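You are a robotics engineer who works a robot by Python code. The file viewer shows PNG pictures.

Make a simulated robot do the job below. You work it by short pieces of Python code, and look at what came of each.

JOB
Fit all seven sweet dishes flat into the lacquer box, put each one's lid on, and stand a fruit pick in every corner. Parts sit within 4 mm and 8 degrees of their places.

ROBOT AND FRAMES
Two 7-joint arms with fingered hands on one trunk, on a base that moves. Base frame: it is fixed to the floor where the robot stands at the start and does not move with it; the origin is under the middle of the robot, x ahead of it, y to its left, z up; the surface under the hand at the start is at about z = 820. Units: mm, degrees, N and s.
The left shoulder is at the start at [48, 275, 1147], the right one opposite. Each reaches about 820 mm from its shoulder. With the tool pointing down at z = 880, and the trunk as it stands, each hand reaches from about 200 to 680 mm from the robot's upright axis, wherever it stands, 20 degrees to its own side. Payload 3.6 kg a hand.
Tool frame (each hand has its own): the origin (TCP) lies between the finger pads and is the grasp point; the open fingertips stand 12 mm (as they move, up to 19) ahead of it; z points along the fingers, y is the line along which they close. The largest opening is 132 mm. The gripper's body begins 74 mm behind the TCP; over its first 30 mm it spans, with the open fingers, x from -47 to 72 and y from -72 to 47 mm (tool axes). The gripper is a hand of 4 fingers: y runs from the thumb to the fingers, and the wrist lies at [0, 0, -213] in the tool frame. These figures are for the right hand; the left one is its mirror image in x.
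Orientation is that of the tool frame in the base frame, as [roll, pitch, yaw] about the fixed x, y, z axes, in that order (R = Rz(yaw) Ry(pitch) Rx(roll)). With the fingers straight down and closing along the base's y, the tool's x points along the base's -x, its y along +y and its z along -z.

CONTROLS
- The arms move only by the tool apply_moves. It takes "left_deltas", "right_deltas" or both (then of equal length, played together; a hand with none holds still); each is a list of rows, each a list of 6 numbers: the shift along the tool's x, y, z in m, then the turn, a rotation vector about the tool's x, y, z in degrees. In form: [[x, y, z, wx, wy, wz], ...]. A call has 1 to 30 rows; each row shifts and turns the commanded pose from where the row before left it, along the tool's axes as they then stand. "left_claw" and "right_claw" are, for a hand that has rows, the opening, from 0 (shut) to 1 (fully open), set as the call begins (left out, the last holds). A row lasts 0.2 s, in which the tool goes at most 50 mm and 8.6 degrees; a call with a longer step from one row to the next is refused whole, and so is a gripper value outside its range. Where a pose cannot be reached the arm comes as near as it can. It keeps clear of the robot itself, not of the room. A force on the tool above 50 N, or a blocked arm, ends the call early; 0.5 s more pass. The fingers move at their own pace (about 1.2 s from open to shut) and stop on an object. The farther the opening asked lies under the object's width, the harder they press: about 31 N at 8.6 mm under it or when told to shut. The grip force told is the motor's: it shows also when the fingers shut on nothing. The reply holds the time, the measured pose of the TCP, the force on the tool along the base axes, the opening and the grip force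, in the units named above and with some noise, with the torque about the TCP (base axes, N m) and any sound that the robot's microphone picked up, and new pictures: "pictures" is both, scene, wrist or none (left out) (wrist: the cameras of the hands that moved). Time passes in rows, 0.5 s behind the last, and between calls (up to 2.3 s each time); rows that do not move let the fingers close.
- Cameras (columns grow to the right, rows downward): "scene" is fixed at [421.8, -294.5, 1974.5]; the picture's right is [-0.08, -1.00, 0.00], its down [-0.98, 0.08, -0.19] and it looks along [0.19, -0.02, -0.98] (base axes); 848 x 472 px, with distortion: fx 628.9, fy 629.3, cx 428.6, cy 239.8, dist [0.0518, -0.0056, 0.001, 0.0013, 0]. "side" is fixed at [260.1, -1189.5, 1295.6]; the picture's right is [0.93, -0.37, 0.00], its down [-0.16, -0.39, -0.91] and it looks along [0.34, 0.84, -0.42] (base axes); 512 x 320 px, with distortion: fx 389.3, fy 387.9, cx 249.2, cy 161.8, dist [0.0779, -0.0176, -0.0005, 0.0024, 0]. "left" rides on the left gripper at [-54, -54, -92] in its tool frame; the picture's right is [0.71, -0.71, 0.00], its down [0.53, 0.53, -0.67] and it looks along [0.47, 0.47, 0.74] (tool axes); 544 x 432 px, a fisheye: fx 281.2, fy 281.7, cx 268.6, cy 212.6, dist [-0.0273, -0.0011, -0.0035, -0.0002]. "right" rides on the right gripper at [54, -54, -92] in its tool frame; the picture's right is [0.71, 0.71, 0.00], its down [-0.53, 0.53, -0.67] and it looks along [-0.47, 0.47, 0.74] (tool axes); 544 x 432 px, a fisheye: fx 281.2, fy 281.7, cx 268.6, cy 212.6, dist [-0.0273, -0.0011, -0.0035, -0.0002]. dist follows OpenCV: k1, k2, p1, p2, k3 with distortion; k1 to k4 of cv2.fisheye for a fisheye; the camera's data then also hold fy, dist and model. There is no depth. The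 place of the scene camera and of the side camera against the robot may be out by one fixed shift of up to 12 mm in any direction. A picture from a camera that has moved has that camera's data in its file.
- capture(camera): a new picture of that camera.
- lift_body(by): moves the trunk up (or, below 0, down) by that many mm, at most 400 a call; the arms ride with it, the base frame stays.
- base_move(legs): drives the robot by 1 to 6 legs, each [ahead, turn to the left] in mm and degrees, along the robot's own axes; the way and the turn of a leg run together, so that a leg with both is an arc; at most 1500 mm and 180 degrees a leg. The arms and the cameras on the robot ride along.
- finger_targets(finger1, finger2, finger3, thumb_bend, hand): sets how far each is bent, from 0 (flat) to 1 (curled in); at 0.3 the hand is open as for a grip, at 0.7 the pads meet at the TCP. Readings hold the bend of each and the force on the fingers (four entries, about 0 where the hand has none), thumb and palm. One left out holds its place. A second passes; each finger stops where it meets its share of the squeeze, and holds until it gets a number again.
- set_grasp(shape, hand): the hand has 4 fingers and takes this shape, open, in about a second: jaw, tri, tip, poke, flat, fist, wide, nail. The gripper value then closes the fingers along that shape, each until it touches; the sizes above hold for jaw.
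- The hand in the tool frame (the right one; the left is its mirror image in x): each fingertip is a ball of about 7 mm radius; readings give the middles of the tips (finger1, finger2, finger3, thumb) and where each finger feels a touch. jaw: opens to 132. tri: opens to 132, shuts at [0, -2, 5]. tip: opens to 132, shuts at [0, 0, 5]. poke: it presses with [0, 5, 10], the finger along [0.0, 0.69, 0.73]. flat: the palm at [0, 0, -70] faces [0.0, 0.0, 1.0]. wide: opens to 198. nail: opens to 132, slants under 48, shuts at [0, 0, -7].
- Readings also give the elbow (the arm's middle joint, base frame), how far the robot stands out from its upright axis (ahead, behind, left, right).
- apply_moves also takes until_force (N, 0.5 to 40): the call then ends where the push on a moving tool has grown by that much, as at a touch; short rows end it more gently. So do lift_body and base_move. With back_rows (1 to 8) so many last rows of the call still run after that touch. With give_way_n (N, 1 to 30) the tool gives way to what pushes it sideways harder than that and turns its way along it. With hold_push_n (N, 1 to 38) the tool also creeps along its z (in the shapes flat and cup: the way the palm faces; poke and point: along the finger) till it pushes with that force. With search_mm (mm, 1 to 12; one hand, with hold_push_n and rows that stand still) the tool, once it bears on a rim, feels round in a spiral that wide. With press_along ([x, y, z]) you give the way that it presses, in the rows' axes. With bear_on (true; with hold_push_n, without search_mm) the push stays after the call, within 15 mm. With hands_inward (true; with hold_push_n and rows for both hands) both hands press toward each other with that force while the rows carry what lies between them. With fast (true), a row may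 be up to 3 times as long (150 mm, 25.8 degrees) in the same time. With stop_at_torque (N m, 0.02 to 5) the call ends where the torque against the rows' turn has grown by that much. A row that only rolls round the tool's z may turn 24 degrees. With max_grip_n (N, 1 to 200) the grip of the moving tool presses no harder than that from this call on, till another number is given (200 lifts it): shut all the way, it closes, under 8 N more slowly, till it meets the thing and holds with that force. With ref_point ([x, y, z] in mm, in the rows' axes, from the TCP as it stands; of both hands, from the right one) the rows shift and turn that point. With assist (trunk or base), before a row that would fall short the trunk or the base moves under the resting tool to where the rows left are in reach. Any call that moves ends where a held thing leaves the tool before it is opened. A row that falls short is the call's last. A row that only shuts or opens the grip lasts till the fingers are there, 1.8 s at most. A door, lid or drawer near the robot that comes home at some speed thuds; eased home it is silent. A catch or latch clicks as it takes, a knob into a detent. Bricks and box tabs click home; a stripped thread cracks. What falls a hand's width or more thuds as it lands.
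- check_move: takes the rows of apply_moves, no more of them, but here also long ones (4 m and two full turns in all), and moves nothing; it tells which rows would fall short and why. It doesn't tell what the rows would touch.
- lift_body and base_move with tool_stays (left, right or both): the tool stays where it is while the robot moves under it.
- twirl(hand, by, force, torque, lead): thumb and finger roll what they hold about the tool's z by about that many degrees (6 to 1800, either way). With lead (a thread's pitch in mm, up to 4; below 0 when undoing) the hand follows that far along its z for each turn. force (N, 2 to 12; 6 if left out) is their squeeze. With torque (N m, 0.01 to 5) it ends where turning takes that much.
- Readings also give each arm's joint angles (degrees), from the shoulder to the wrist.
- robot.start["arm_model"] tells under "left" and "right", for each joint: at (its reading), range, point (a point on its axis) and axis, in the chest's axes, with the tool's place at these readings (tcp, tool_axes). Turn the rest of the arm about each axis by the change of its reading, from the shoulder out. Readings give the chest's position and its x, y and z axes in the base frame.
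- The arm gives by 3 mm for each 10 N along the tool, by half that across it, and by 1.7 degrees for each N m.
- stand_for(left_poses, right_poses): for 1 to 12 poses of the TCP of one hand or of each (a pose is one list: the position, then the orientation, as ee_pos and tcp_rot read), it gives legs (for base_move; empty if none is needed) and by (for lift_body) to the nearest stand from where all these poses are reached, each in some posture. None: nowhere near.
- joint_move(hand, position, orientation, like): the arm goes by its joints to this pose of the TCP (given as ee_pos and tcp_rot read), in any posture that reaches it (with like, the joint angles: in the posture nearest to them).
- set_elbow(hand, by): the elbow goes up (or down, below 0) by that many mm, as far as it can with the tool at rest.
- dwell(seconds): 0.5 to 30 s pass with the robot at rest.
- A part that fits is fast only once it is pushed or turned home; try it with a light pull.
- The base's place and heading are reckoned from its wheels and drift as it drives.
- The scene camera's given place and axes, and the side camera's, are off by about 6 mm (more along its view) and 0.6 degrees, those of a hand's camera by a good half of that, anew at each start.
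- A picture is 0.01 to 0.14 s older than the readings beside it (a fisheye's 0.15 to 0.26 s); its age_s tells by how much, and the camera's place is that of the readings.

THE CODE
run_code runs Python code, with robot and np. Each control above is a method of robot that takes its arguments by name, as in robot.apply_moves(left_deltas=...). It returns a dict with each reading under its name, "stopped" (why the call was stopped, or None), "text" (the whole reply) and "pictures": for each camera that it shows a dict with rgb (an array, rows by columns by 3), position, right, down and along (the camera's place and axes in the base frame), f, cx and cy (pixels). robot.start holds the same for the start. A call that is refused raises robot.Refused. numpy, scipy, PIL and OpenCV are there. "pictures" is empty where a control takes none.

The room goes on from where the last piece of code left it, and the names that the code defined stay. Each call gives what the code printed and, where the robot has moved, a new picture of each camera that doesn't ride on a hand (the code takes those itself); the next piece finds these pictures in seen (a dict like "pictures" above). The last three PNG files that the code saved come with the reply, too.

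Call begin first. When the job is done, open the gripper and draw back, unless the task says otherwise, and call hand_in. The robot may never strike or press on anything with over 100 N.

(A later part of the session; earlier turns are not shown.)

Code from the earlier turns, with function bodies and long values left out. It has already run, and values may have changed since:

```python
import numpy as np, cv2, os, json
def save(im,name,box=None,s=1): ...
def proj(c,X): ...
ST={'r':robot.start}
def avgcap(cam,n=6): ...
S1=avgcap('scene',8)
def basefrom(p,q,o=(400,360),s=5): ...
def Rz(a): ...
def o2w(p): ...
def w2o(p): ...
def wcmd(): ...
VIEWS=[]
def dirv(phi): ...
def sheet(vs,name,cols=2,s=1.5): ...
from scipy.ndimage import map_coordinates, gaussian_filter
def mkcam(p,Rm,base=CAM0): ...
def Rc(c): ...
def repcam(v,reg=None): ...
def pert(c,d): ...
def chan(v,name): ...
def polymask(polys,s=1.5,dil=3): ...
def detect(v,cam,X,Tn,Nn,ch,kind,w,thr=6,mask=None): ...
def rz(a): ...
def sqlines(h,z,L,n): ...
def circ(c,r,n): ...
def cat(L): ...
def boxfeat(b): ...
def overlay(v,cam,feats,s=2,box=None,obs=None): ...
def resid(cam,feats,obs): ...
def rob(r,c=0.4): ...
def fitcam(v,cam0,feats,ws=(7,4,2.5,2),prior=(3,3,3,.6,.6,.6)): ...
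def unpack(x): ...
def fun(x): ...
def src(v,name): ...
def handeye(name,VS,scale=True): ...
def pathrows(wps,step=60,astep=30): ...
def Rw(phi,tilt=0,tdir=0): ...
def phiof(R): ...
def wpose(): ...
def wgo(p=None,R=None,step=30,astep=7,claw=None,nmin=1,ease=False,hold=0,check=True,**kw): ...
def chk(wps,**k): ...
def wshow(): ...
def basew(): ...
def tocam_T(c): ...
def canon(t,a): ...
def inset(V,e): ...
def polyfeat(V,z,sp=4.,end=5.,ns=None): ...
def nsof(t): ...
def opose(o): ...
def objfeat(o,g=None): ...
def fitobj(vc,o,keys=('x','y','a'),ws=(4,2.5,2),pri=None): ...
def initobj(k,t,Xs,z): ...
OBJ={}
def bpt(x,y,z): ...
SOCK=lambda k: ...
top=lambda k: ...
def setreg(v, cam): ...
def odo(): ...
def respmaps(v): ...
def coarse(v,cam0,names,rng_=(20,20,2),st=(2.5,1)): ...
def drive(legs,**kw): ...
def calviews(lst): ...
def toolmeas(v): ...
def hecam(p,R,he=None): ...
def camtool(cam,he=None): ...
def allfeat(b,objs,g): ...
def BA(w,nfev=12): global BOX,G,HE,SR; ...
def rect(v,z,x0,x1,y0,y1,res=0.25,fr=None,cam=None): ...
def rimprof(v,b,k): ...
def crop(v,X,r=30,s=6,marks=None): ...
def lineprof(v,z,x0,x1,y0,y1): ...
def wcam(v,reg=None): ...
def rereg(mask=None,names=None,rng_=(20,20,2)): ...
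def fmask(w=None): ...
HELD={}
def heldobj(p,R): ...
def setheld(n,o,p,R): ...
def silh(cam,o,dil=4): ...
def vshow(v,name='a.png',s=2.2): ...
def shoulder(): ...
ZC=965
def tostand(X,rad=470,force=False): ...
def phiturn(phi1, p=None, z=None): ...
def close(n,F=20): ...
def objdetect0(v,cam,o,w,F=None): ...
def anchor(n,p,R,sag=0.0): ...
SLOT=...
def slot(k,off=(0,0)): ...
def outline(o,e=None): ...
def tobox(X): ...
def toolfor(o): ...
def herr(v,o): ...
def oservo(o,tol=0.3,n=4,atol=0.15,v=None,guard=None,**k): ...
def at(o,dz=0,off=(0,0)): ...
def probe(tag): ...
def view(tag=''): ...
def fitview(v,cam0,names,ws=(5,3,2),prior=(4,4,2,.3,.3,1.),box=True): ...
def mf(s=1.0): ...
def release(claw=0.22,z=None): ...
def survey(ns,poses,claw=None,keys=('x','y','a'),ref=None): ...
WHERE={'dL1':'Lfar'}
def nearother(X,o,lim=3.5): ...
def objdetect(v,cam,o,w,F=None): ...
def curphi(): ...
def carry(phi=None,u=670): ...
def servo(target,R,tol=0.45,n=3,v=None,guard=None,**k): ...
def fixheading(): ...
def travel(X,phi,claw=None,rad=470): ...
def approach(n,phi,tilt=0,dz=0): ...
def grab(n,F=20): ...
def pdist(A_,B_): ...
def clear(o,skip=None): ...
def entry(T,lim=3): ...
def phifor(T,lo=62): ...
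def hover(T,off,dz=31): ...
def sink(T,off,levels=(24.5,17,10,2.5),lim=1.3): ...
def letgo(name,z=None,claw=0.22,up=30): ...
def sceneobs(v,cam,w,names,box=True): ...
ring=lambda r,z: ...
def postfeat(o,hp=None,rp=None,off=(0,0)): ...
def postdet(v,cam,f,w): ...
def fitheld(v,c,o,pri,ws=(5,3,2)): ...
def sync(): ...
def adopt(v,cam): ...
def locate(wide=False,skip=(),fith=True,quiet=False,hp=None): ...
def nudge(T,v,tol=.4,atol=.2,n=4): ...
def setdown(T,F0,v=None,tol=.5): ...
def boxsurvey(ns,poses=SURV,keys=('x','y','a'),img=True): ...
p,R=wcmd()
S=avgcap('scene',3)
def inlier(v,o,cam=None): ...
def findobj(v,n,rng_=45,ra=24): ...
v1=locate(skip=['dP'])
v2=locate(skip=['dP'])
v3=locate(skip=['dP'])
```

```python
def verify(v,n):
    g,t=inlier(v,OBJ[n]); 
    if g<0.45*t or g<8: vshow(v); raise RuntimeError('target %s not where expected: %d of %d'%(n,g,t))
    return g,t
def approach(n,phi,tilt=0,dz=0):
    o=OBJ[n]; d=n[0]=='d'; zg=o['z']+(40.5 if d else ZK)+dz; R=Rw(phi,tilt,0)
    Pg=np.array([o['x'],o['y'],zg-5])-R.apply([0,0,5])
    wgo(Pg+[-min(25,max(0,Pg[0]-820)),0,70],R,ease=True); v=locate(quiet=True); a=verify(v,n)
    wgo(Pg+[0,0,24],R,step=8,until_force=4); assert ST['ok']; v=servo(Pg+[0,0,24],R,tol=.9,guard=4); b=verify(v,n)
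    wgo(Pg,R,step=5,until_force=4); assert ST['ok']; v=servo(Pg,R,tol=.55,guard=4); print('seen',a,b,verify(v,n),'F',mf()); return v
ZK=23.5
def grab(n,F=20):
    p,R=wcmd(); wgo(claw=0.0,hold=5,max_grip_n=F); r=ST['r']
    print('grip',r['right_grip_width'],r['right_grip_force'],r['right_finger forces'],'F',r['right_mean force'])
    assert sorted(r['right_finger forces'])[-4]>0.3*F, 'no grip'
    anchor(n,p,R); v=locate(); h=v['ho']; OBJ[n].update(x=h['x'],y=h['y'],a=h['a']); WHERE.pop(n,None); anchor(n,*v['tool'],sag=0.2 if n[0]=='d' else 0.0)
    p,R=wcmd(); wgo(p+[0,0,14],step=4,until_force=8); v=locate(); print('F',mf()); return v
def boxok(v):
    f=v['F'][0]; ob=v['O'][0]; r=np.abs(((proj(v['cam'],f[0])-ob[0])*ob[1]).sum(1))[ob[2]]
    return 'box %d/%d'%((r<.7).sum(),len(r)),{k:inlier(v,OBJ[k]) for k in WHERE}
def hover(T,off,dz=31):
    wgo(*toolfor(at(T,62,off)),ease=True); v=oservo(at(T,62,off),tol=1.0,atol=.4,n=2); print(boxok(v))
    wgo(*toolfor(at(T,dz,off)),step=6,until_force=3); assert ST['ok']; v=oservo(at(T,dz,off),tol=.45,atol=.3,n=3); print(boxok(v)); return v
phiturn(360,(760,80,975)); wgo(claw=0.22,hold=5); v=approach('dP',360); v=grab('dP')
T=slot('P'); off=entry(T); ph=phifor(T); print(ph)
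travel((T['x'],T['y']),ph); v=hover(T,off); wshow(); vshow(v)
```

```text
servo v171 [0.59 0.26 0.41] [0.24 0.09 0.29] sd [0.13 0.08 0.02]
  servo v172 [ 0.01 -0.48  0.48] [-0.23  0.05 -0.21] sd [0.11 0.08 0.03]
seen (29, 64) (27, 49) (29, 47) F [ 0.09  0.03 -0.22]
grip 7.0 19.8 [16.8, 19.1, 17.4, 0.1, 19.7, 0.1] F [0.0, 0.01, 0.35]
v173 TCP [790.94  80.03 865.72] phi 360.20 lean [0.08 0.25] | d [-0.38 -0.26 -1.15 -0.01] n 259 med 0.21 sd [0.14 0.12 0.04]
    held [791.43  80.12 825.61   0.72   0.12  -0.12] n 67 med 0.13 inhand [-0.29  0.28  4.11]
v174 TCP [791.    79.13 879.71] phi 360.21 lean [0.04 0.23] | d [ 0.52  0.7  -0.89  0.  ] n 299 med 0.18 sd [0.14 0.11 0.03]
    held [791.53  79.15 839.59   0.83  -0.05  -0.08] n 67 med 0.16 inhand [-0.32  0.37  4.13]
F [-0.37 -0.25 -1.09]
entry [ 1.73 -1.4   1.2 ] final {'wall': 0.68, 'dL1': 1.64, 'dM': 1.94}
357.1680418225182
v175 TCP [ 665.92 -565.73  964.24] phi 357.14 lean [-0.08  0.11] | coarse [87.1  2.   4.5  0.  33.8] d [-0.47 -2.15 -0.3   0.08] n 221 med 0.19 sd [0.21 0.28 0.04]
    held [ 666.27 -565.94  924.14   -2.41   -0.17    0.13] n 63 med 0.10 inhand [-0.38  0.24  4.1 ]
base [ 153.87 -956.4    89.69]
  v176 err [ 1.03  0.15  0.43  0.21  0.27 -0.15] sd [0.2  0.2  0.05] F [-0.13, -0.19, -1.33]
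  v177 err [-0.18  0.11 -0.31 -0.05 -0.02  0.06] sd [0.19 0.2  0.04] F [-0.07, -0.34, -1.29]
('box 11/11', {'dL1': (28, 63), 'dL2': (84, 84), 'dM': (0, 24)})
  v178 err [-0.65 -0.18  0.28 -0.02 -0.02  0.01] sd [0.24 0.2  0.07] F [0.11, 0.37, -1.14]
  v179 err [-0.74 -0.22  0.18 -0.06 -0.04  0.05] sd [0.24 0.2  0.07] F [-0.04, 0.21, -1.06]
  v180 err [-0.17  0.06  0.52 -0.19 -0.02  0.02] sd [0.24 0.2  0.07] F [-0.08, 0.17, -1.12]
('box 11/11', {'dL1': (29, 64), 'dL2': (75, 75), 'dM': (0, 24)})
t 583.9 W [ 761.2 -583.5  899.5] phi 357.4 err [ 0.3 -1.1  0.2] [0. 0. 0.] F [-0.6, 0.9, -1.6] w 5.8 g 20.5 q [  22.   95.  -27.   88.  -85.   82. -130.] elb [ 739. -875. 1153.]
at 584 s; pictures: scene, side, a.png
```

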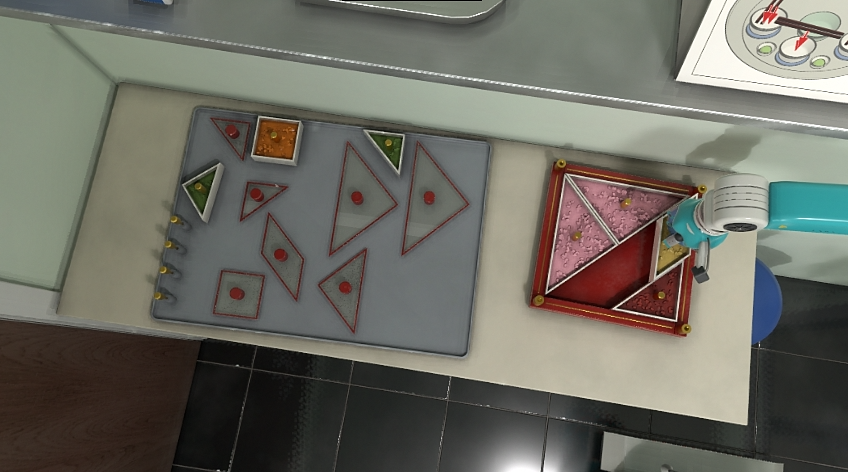

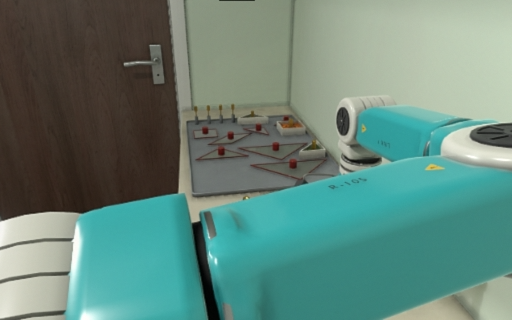

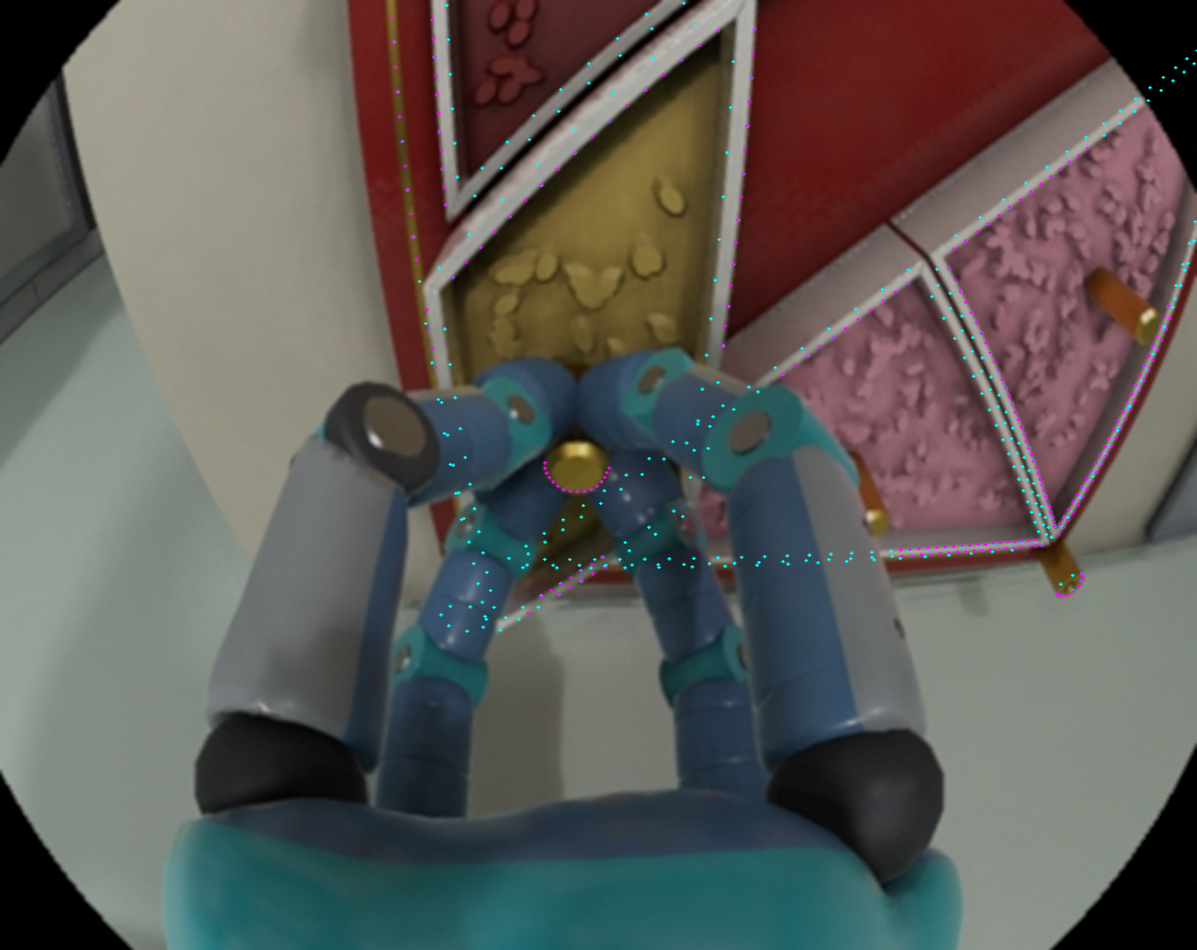

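```python
def putin(T,off,name):
    v,ok,F0=sink(T,off)
    if ok:
        v=setdown(T,F0,v); v=nudge(T,v,tol=.45,atol=.25); vshow(v)
        e=herr(v,T)
        if abs(e[2])<1.0: letgo(name); return True
    vshow(v); return False
if putin(T,off,'P'): vs=boxsurvey(['dP','dM'])
```

```text
dz 24.5 err [ 0.23 -0.29 -0.23 -0.06 -0.03 -0.02] dF [-0.09  0.1  -0.09]
  dz 17 err [ 0.32  0.24  0.66 -0.05 -0.   -0.1 ] dF [-0.17  0.01  0.06]
  dz 10 err [ 0.   -0.06 -0.42  0.01 -0.01 -0.06] dF [-0.16 -0.15  0.34]
  dz 2.5 err [-0.01 -0.42 -0.28  0.02  0.   -0.08] dF [ 0.01  0.54 -0.13]
  v184 err [ 1.34 -1.67 -0.58  0.02  0.   -0.08] sd [0.19 0.15 0.06] F [0.23, 0.44, -1.26]
  v185 err [ 0.06 -0.06 -0.23 -0.04  0.01 -0.01] sd [0.19 0.15 0.06] F [0.05, -0.04, -1.1]
  down after 3 F [-0.12 -0.81  0.8 ] err [ 0.42 -0.63 -0.02  0.2  -0.1  -0.04]
  nudge [ 0.37 -0.39 -0.08  0.02 -0.09 -0.05] [-0.01  0.35 -0.68]
  nudge [-0.14  0.29 -0.07 -0.18 -0.09 -0.  ] [-0.22  0.3  -0.54]
dP {'x': 762.84, 'y': -584.11, 'a': -2.22} 382 med 0.19 off slot [ 0.2  -0.45] -0.02 deg
dM {'x': 655.52, 'y': -569.98, 'a': -137.28} 419 med 0.34 off slot [-0.21 -0.13] -0.07 deg
dL1 {'wall': 0.49, 'dL2': 1.93, 'dP': 1.82}
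dL2 {'wall': 0.26, 'dL1': 1.93}
dM {'wall': 0.42, 'dP': 1.87}
dP {'wall': 0.19, 'dL1': 1.82, 'dM': 1.87}
at 635 s; pictures: scene, side, a.png, b.png
```

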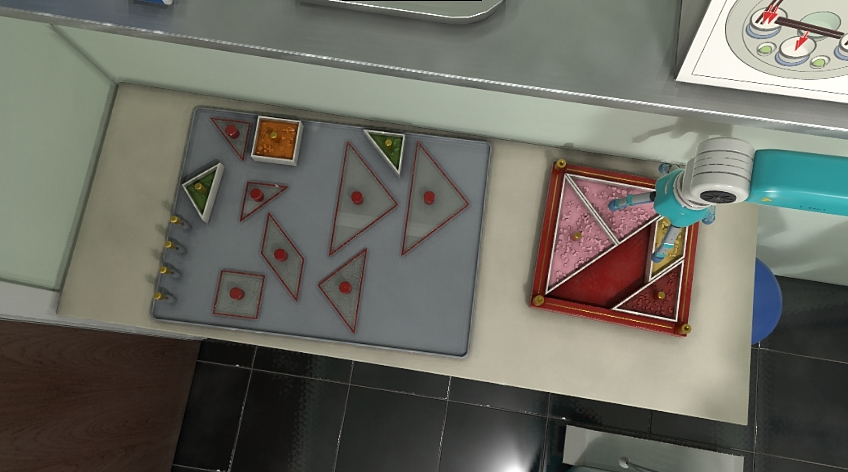

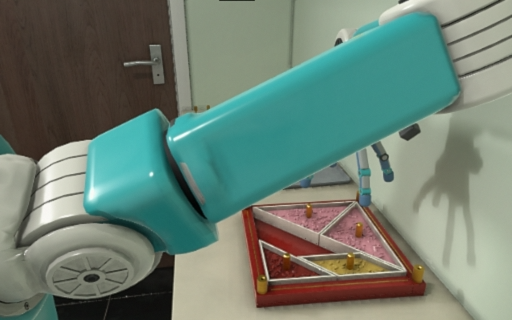

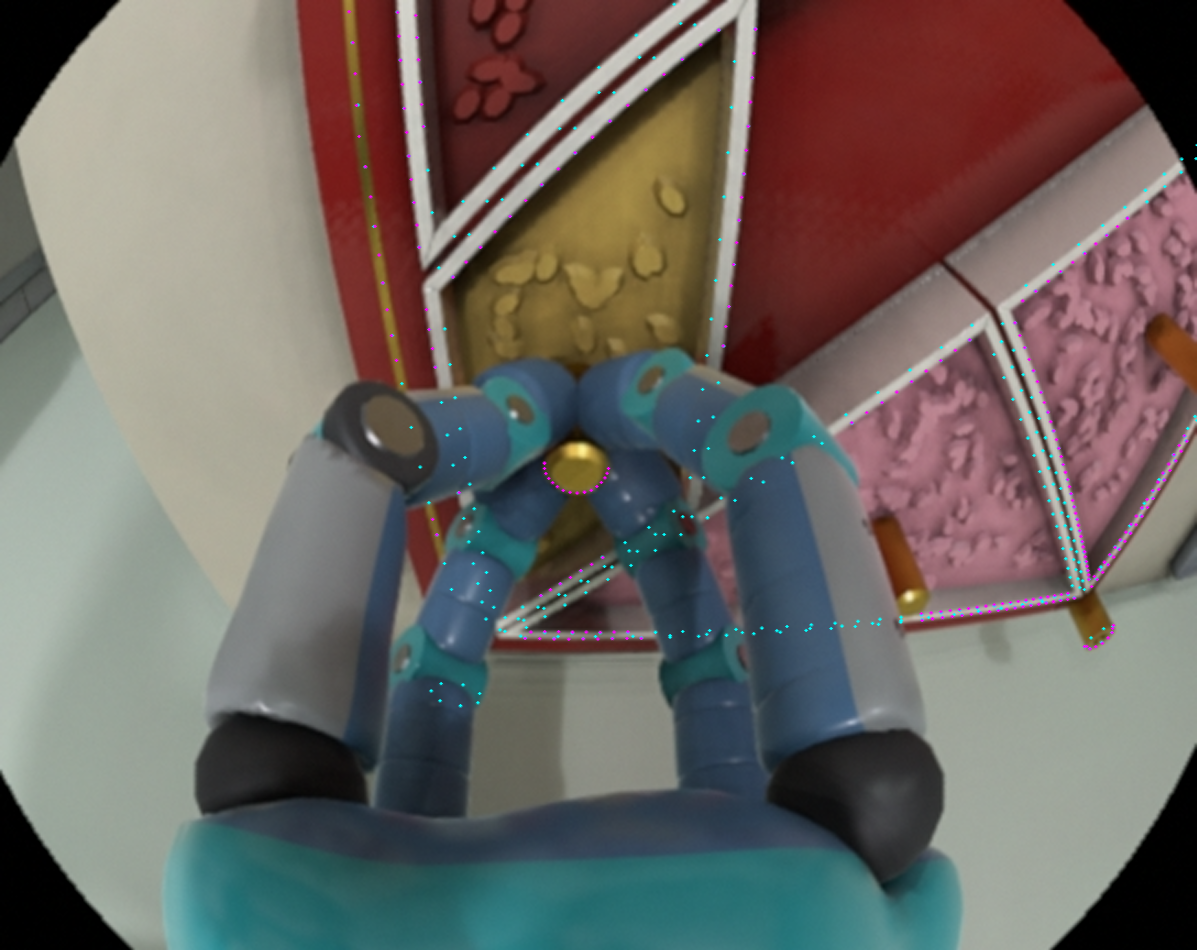

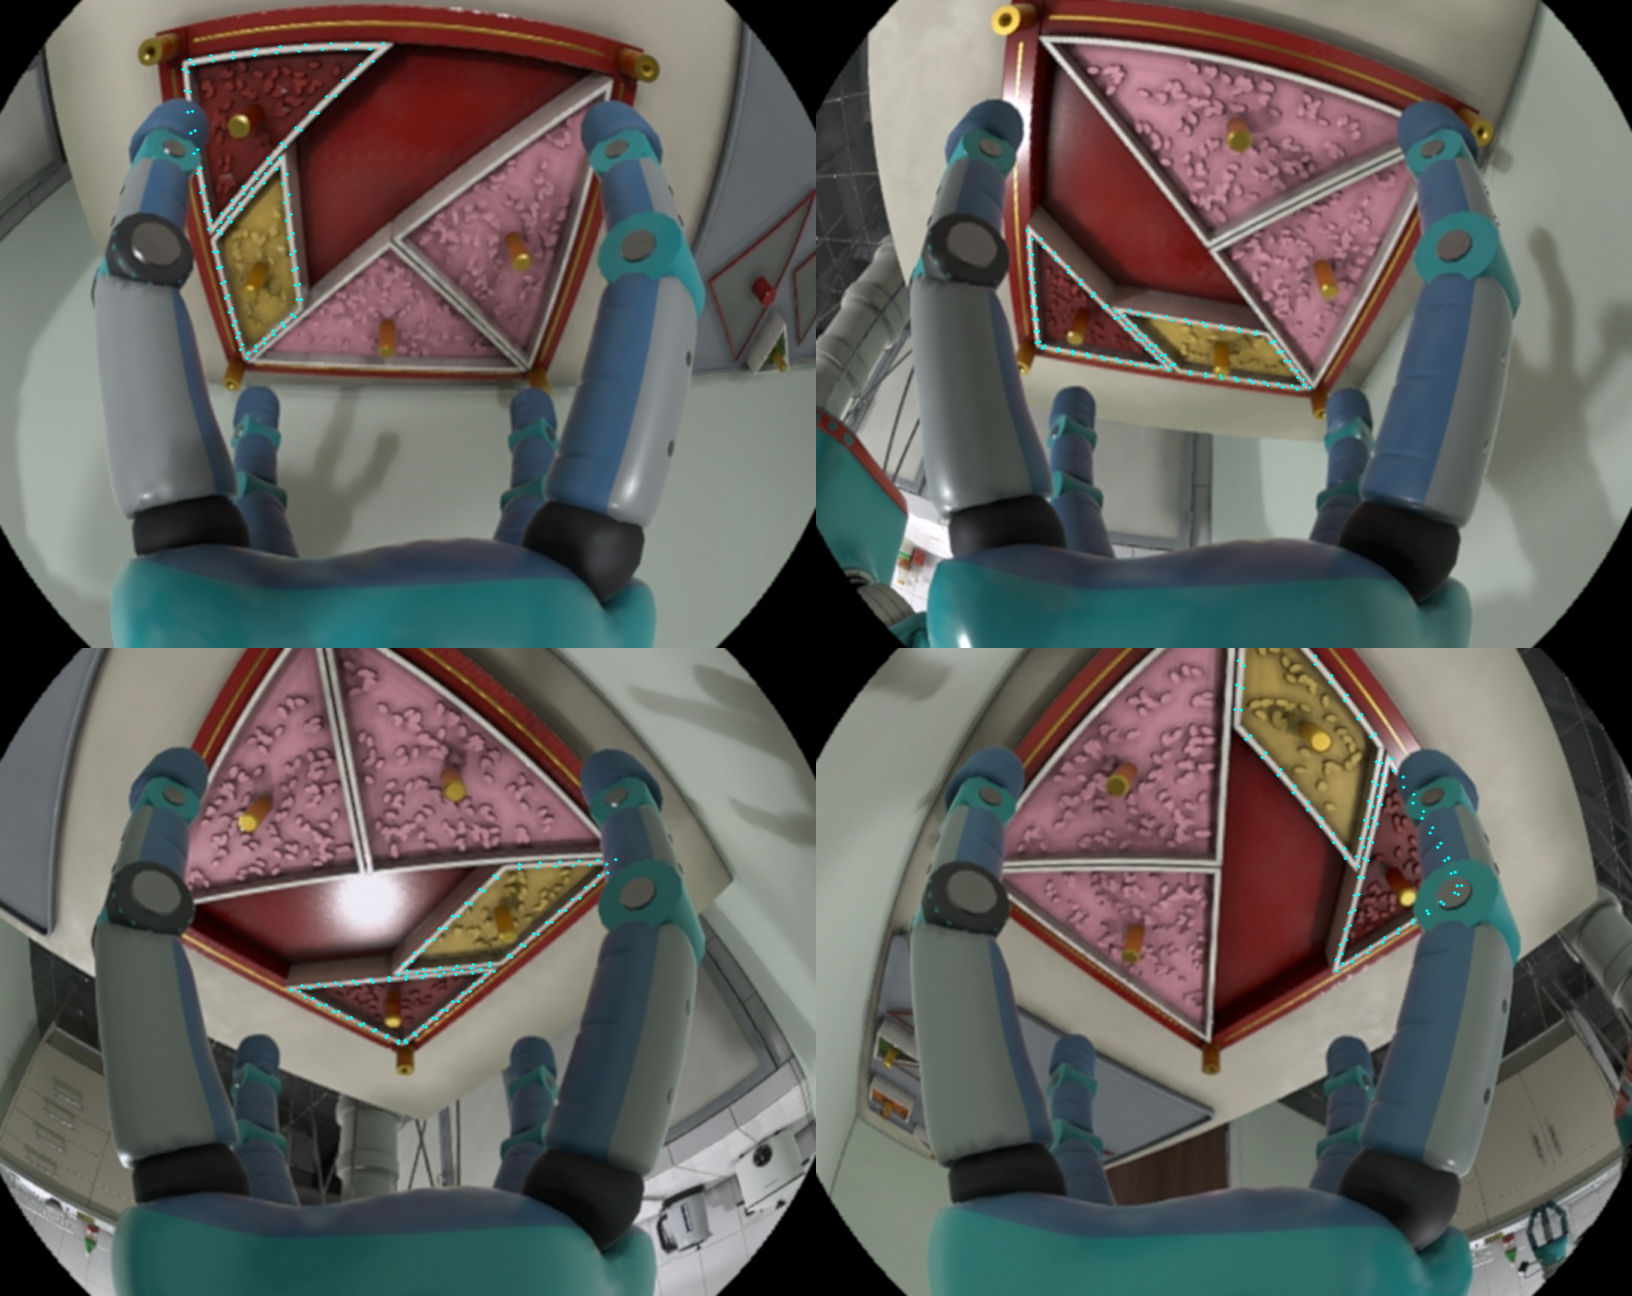

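```python
SLOT['Smid']=('S',(0,-2/3),90,(.6,-.7)); SLOT['Sedge']=('S',(-5/3,1),0,(-.7,.9)); SLOT['Q']=('Q',(-1,0),45,(-.15,0.))
travel(top('dS1'),360,claw=0.22,rad=520); v=approach('dS1',360); wshow(); v=grab('dS1'); vshow(v,'b.png')
T=slot('Smid'); off=entry(T); ph=phifor(T); print(ph)
travel((T['x'],T['y']),ph); v=hover(T,off); wshow(); vshow(v)
```

```text
v194 TCP [673.17  19.5  966.3 ] phi 359.86 lean [-0.09 -0.01] | coarse [169.9  -0.5  -3.    0.   44.1] d [ 0.64  0.12 -0.19  0.05] n 486 med 0.09 sd [0.19 0.12 0.02]
base [ 155.   -373.32   89.66]
  servo v196 [ 0.19 -0.3   0.76] [-0.08 -0.06  0.16] sd [0.19 0.15 0.05]
  servo v199 [ 0.16 -0.03 -0.35] [-0.12  0.23 -0.12] sd [0.17 0.16 0.05]
seen (23, 31) (24, 36) (20, 33) F [ 0.01 -0.01 -0.05]
t 663.3 W [858.7 -53.6 867.8] phi 360.1 err [-1.2 -0.3  1.1] [ 0.  -0.1  0.1] F [0.0, 0.4, -0.3] w 29.8 g 0.0 q [  11.   98.  -29.   74.  -76.   73. -153.] elb [ 751. -309. 1157.]
grip 7.0 19.9 [16.2, 19.4, 18.2, 0.1, 17.9, 0.1] F [0.01, 0.09, 0.04]
v200 TCP [859.86 -53.23 866.61] phi 360.10 lean [0.26 0.06] | d [-0.16  0.1  -0.31 -0.02] n 127 med 0.10 sd [0.16 0.16 0.05]
    held [861.74 -52.61 826.   -42.79   0.02  -0.15] n 35 med 0.11 inhand [-0.83  1.68  4.62]
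v201 TCP [860.85 -53.71 880.15] phi 360.09 lean [0.16 0.03] | d [-0.44  0.19 -0.44 -0.01] n 137 med 0.11 sd [0.18 0.18 0.05]
    held [862.6  -53.18 839.41 -42.88  -0.02   0.11] n 35 med 0.13 inhand [-0.89  1.66  4.75]
F [ 0.04  0.29 -0.6 ]
entry [ 2.1 -1.8  1. ] final {'dL1': 1.61, 'dL2': 2.54, 'dM': 2.73, 'dP': 1.32}
130.7708217641591
v202 TCP [ 665.53 -537.05  964.98] phi 131.46 lean [-0.03 -0.27] | coarse [139.9  -0.5   4.5   0.   52.3] d [-0.11  0.17  0.38  0.2 ] n 322 med 0.15 sd [0.22 0.17 0.03]
    held [ 664.12 -536.56  924.03   88.24   -0.43   -0.18] n 35 med 0.13 inhand [-0.69  1.57  4.94]
base [ 153.98 -939.32   89.9 ]
  v203 err [-0.52  0.06  0.2   0.09  0.08 -0.04] sd [0.16 0.13 0.02] F [0.23, -0.06, -0.55]
('box 52/52', {'dL1': (72, 78), 'dL2': (47, 47), 'dM': (30, 55), 'dP': (14, 56)})
  v204 err [ 0.67  0.28 -0.01  0.03  0.04 -0.03] sd [0.15 0.12 0.02] F [-0.06, -0.1, -0.48]
  v205 err [ 0.79  0.22 -0.12 -0.11  0.03 -0.05] sd [0.15 0.12 0.02] F [0.1, -0.27, -0.42]
  v206 err [-0.28 -0.45 -0.04 -0.17  0.03 -0.03] sd [0.15 0.12 0.02] F [-0.13, -0.1, -0.75]
  v207 err [-0.27 -0.58 -0.07 -0.07  0.04 -0.03] sd [0.15 0.11 0.02] F [-0.17, -0.13, -0.76]
('box 53/53', {'dL1': (67, 67), 'dL2': (53, 53), 'dM': (25, 50), 'dP': (17, 54)})
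t 696.4 W [ 735.2 -534.3  901. ] phi 131.0 err [-0.4 -0.6  0.7] [-0.  -0.   0.1] F [-0.2, -0.1, -0.9] w 6.6 g 19.7 q [ 32.  90. -32.  88. -88.  86. 100.] elb [ 737. -823. 1136.]
at 696 s; pictures: scene, side, b.png, a.png
```

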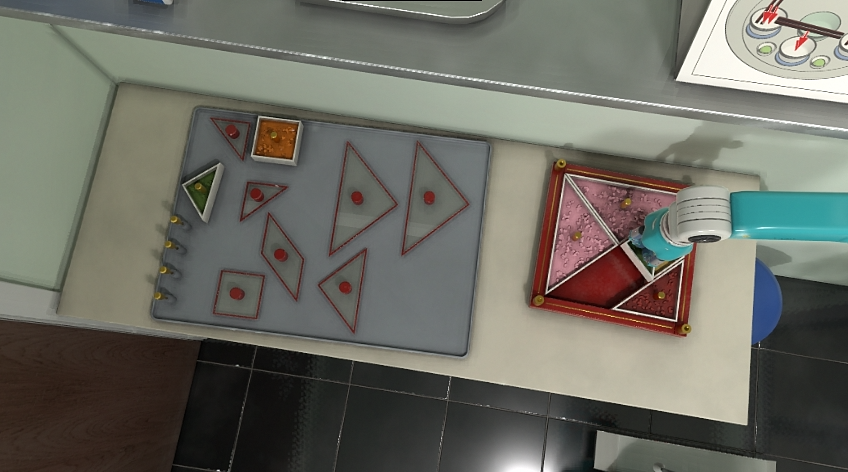

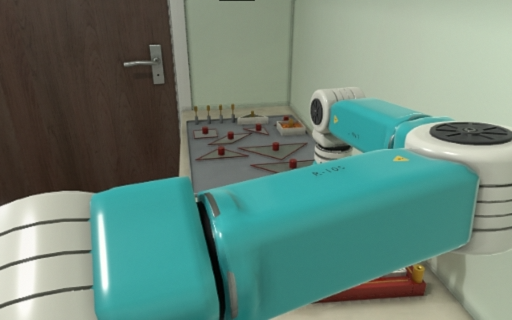

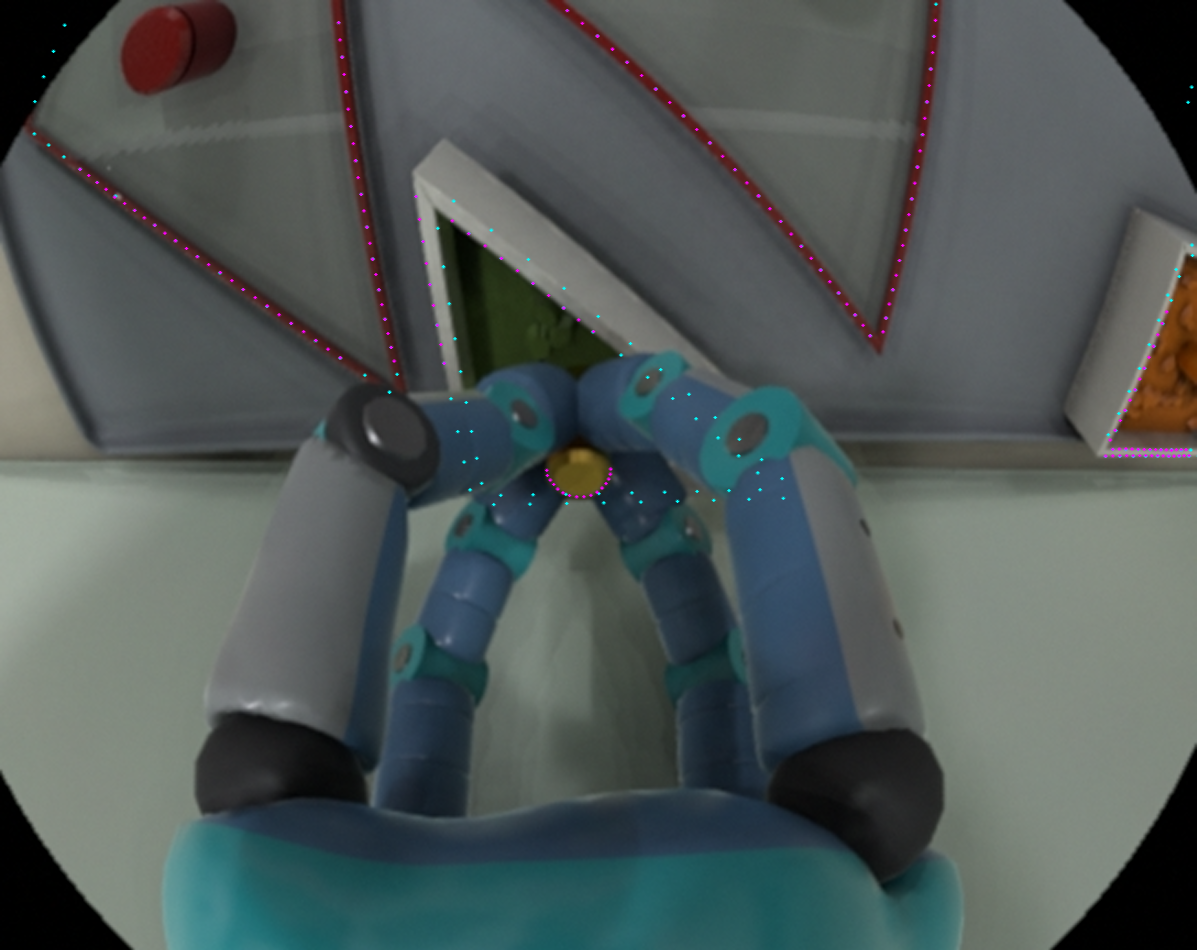

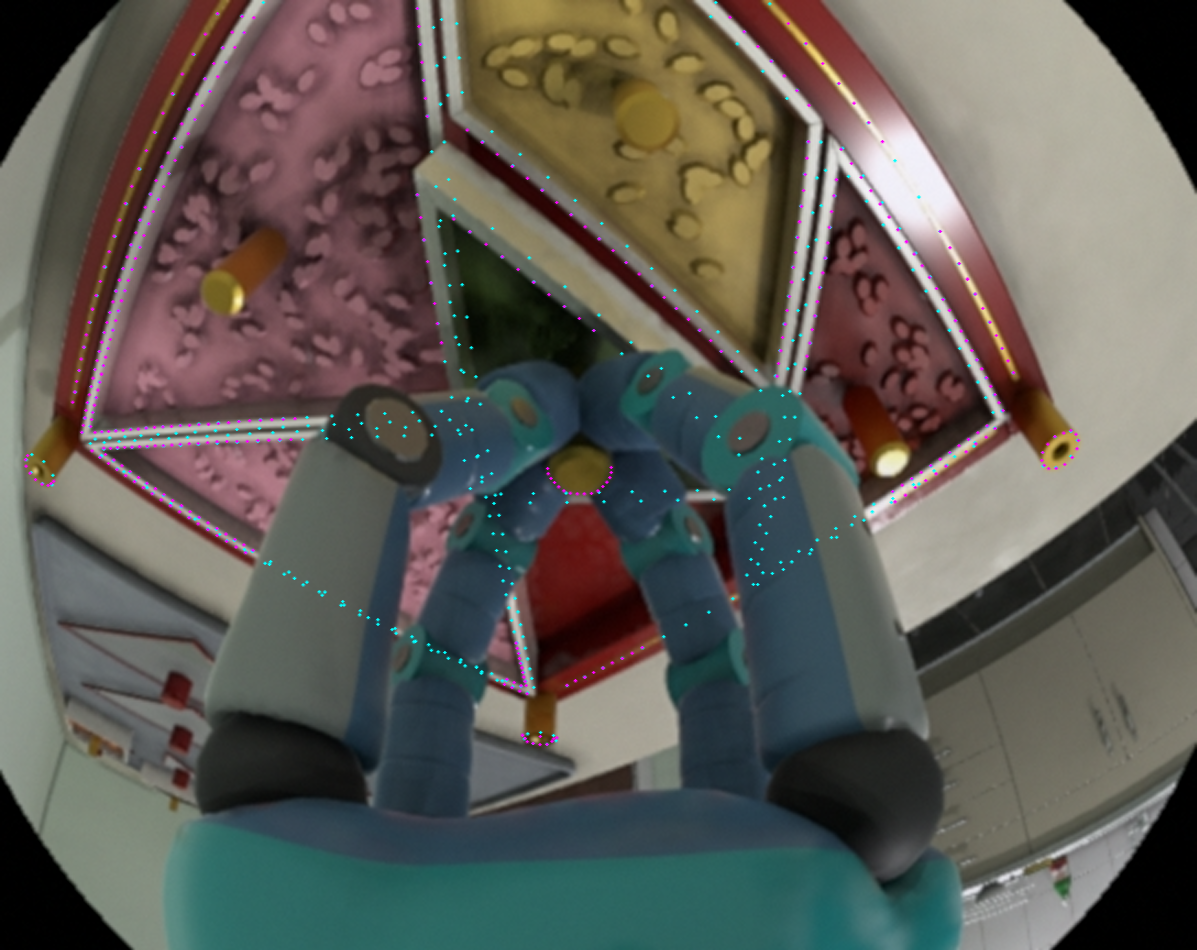

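```python
if putin(T,off,'Smid'): vs=boxsurvey(['dS1','dP','dM'])
```

```text
dz 24.5 err [-0.44  0.45  0.6  -0.39  0.04 -0.02] dF [-0.13  0.01 -0.14]
  dz 17 err [ 0.21  0.31  0.28 -0.11  0.04 -0.05] dF [ 0.32 -0.09  0.  ]
  dz 10 err [-0.51 -0.58 -0.07 -0.02  0.06 -0.  ] dF [ 0.1  -0.3  -0.24]
  dz 2.5 err [-0.15 -0.43 -0.14 -0.09  0.01 -0.04] dF [ 0.1  -0.24 -0.13]
  v211 err [ 1.61 -1.49 -0.44 -0.09  0.01 -0.04] sd [0.12 0.1  0.03] F [-0.01, -0.08, -0.77]
  v212 err [ 0.19 -0.11 -0.41 -0.42  0.01 -0.03] sd [0.12 0.1  0.03] F [-0.17, 0.38, -0.88]
  v213 err [ 0.04 -0.08  0.56  0.04 -0.4  -0.07] sd [0.12 0.1  0.03] F [-0.27, 0.01, -0.75]
  down after 3 F [0.74 0.71 0.63] err [ 0.3  -0.01  0.33 -0.16  0.11  0.02]
dS1 {'x': 735.09, 'y': -534.32, 'a': 87.85} 218 med 0.16 off slot [-0.56  0.03] 0.05 deg
dP {'x': 762.77, 'y': -584.17, 'a': -2.24} 357 med 0.20 off slot [ 0.14 -0.52] -0.04 deg
dM {'x': 655.43, 'y': -569.95, 'a': -137.3} 409 med 0.34 off slot [-0.31 -0.1 ] -0.09 deg
dL1 {'wall': 0.49, 'dL2': 1.93, 'dP': 1.91, 'dS1': 1.97}
dL2 {'wall': 0.26, 'dL1': 1.93, 'dS1': 2.16}
dM {'wall': 0.31, 'dP': 1.86, 'dS1': 2.38}
dP {'wall': 0.1, 'dL1': 1.91, 'dM': 1.86, 'dS1': 1.34}
dS1 {'dL1': 1.97, 'dL2': 2.16, 'dM': 2.38, 'dP': 1.34}
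at 744 s; pictures: scene, side, a.png, b.png
```

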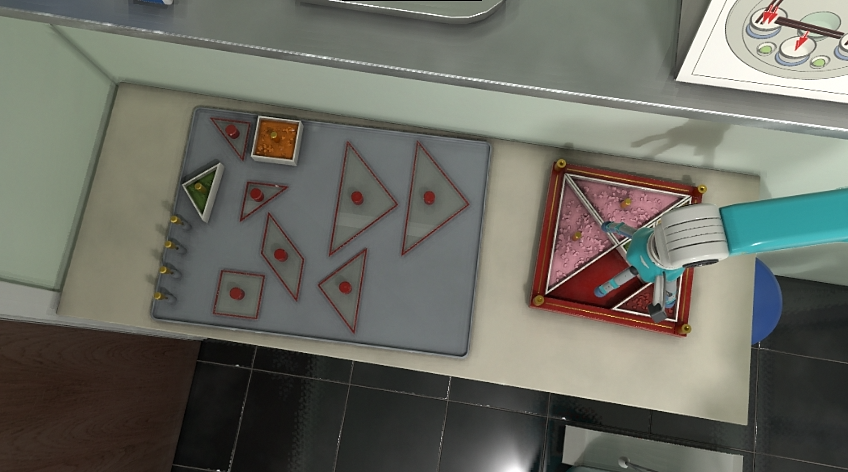

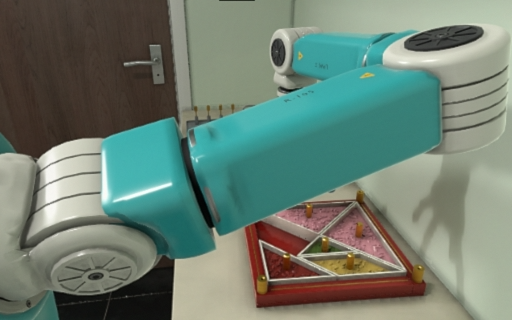

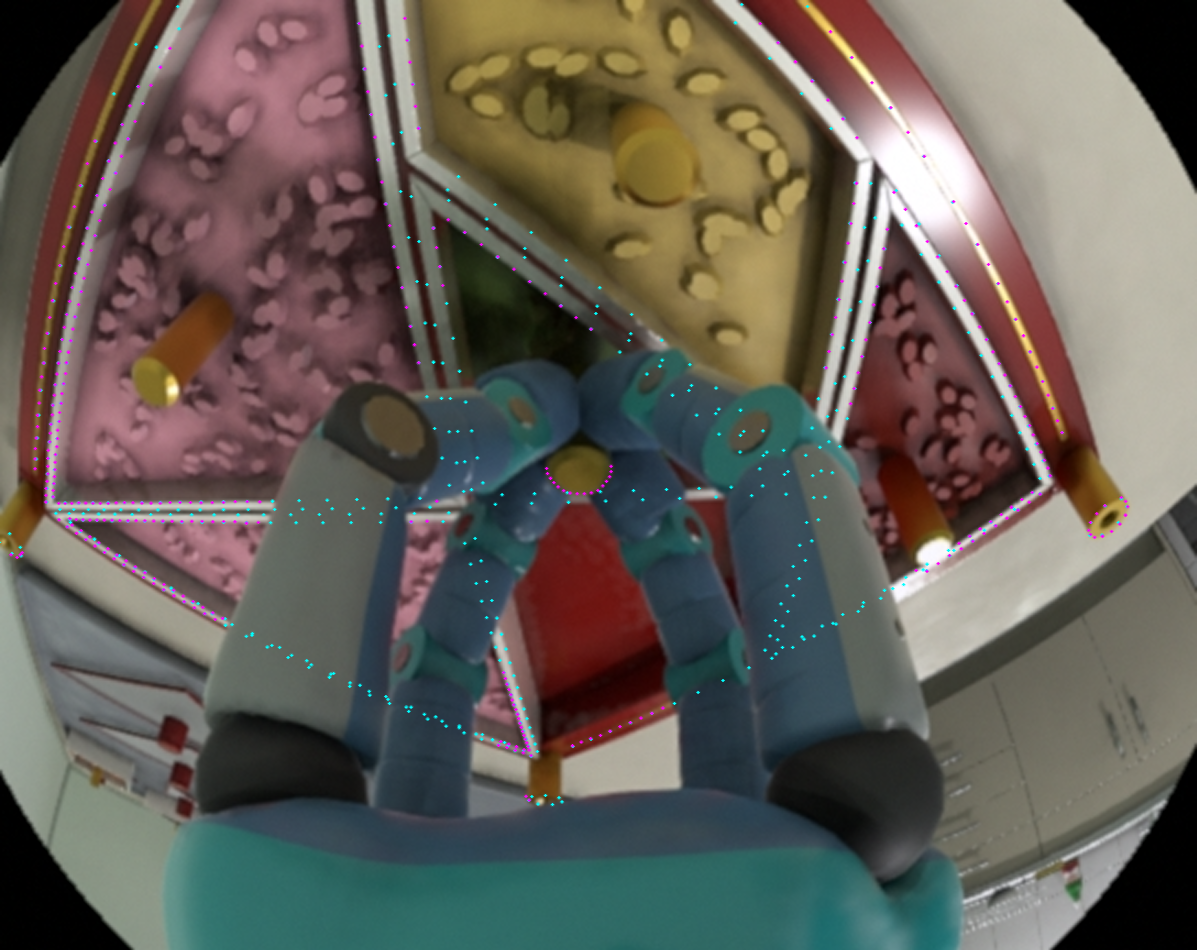

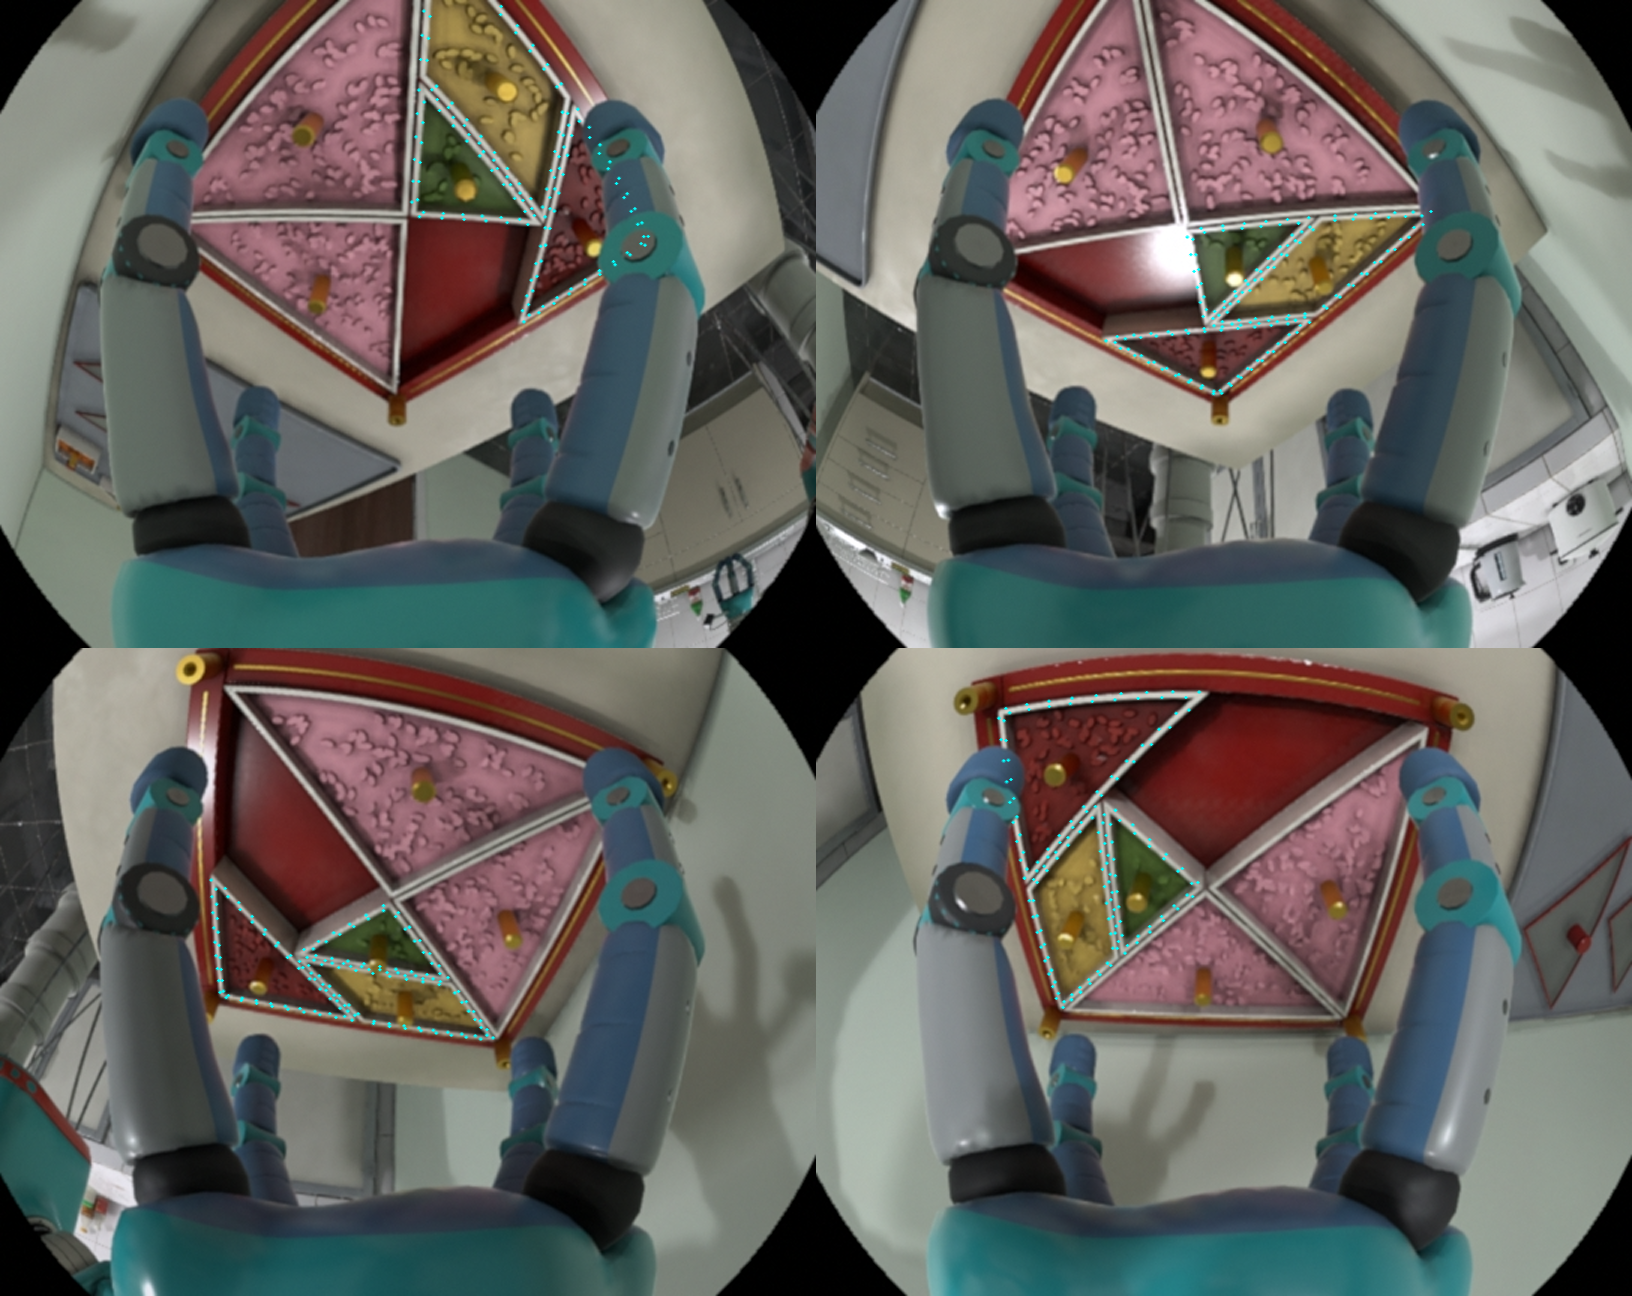

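```python
travel(top('dS2'),365,claw=0.22); v=approach('dS2',365); wshow(); v=grab('dS2'); vshow(v,'b.png')
T=slot('Sedge'); off=entry(T); ph=phifor(T); print(ph)
travel((T['x'],T['y']),ph); v=hover(T,off); wshow(); vshow(v)
```

```text
v220 TCP [671.08 259.08 965.26] phi 365.11 lean [0.17 0.  ] | coarse [117.5  -3.    4.5   0.   29.2] d [-1.6  -0.35  0.18  0.21] n 304 med 0.08 sd [0.26 0.2  0.04]
base [ 154.16 -135.32   89.63]
  servo v224 [-0.86  0.03  0.48] [ 0.15 -0.35 -0.1 ] sd [0.16 0.16 0.05]
  servo v225 [ 0.22 -0.28  0.3 ] [ 0.13  0.18 -0.08] sd [0.16 0.15 0.05]
seen (29, 47) (20, 35) (14, 27) F [ 0.27 -0.02  0.13]
t 763.5 W [723.5 272.9 867. ] phi 365.2 err [-0.7  0.1  0.6] [-0.2 -0.2  0.1] F [0.4, -0.1, 0.2] w 29.7 g 0.2 q [  29.   84.  -30.   88.  -93.   86. -132.] elb [ 739.  -16. 1106.]
grip 6.9 20.0 [17.0, 19.0, 17.8, 0.0, 19.0, 0.0] F [0.04, -0.16, 0.43]
v226 TCP [723.46 273.55 866.26] phi 365.13 lean [ 0.19 -0.21] | d [-0.55  0.37 -0.46  0.04] n 159 med 0.13 sd [0.28 0.22 0.08]
    held [724.06 273.31 826.24  90.47  -0.12  -0.11] n 39 med 0.14 inhand [-0.49  0.21  4.02]
v227 TCP [724.22 273.3  880.18] phi 365.12 lean [ 0.24 -0.24] | d [ 0.97 -1.09  0.07 -0.  ] n 170 med 0.11 sd [0.26 0.22 0.06]
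    held [724.78 273.11 840.08  90.57  -0.02  -0.05] n 37 med 0.17 inhand [-0.5   0.21  4.11]
F [ 0.1  -0.02 -0.77]
entry [ 2.09  1.6  -2.4 ] final {'wall': 0.58, 'dL2': 1.61, 'dM': 2.85}
272.350962979377
v228 TCP [ 668.53 -481.11  964.97] phi 272.00 lean [-0.08  0.22] | coarse [117.5   2.    7.    0.   41.1] d [-0.5  -0.11 -0.49  0.22] n 293 med 0.14 sd [0.21 0.2  0.03]
    held [ 668.46 -481.34  924.87   -1.99    0.42   -0.11] n 39 med 0.16 inhand [-0.47  0.25  4.11]
base [ 154.74 -882.34   89.73]
  v229 err [ 0.39 -0.51  0.56 -0.17  0.17  0.13] sd [0.19 0.16 0.03] F [-0.3, -0.22, -0.81]
('box 35/35', {'dL1': (82, 104), 'dL2': (83, 110), 'dM': (14, 14), 'dP': (12, 12), 'dS1': (0, 0)})
  v230 err [ 0.26  0.57  0.51  0.09 -0.34  0.07] sd [0.17 0.12 0.03] F [0.37, 0.25, -0.97]
  v231 err [ 0.22  0.45  0.34  0.02 -0.32  0.07] sd [0.17 0.12 0.03] F [-0.09, 0.34, -0.98]
  v232 err [-0.32  0.08 -0.25 -0.02  0.05 -0.24] sd [0.19 0.12 0.03] F [0.5, -0.1, -1.0]
('box 39/39', {'dL1': (76, 105), 'dL2': (75, 96), 'dM': (21, 32), 'dP': (20, 20), 'dS1': (0, 0)})
t 789.8 W [ 643.3 -435.4  900.3] phi 271.5 err [-0.1 -1.   0.8] [-0.   0.2  0. ] F [0.3, 0.1, -0.3] w 7.1 g 20.6 q [ 41.  78. -34.  93. -95.  93. -26.] elb [ 720. -715. 1098.]
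at 790 s; pictures: scene, side, b.png, a.png
```

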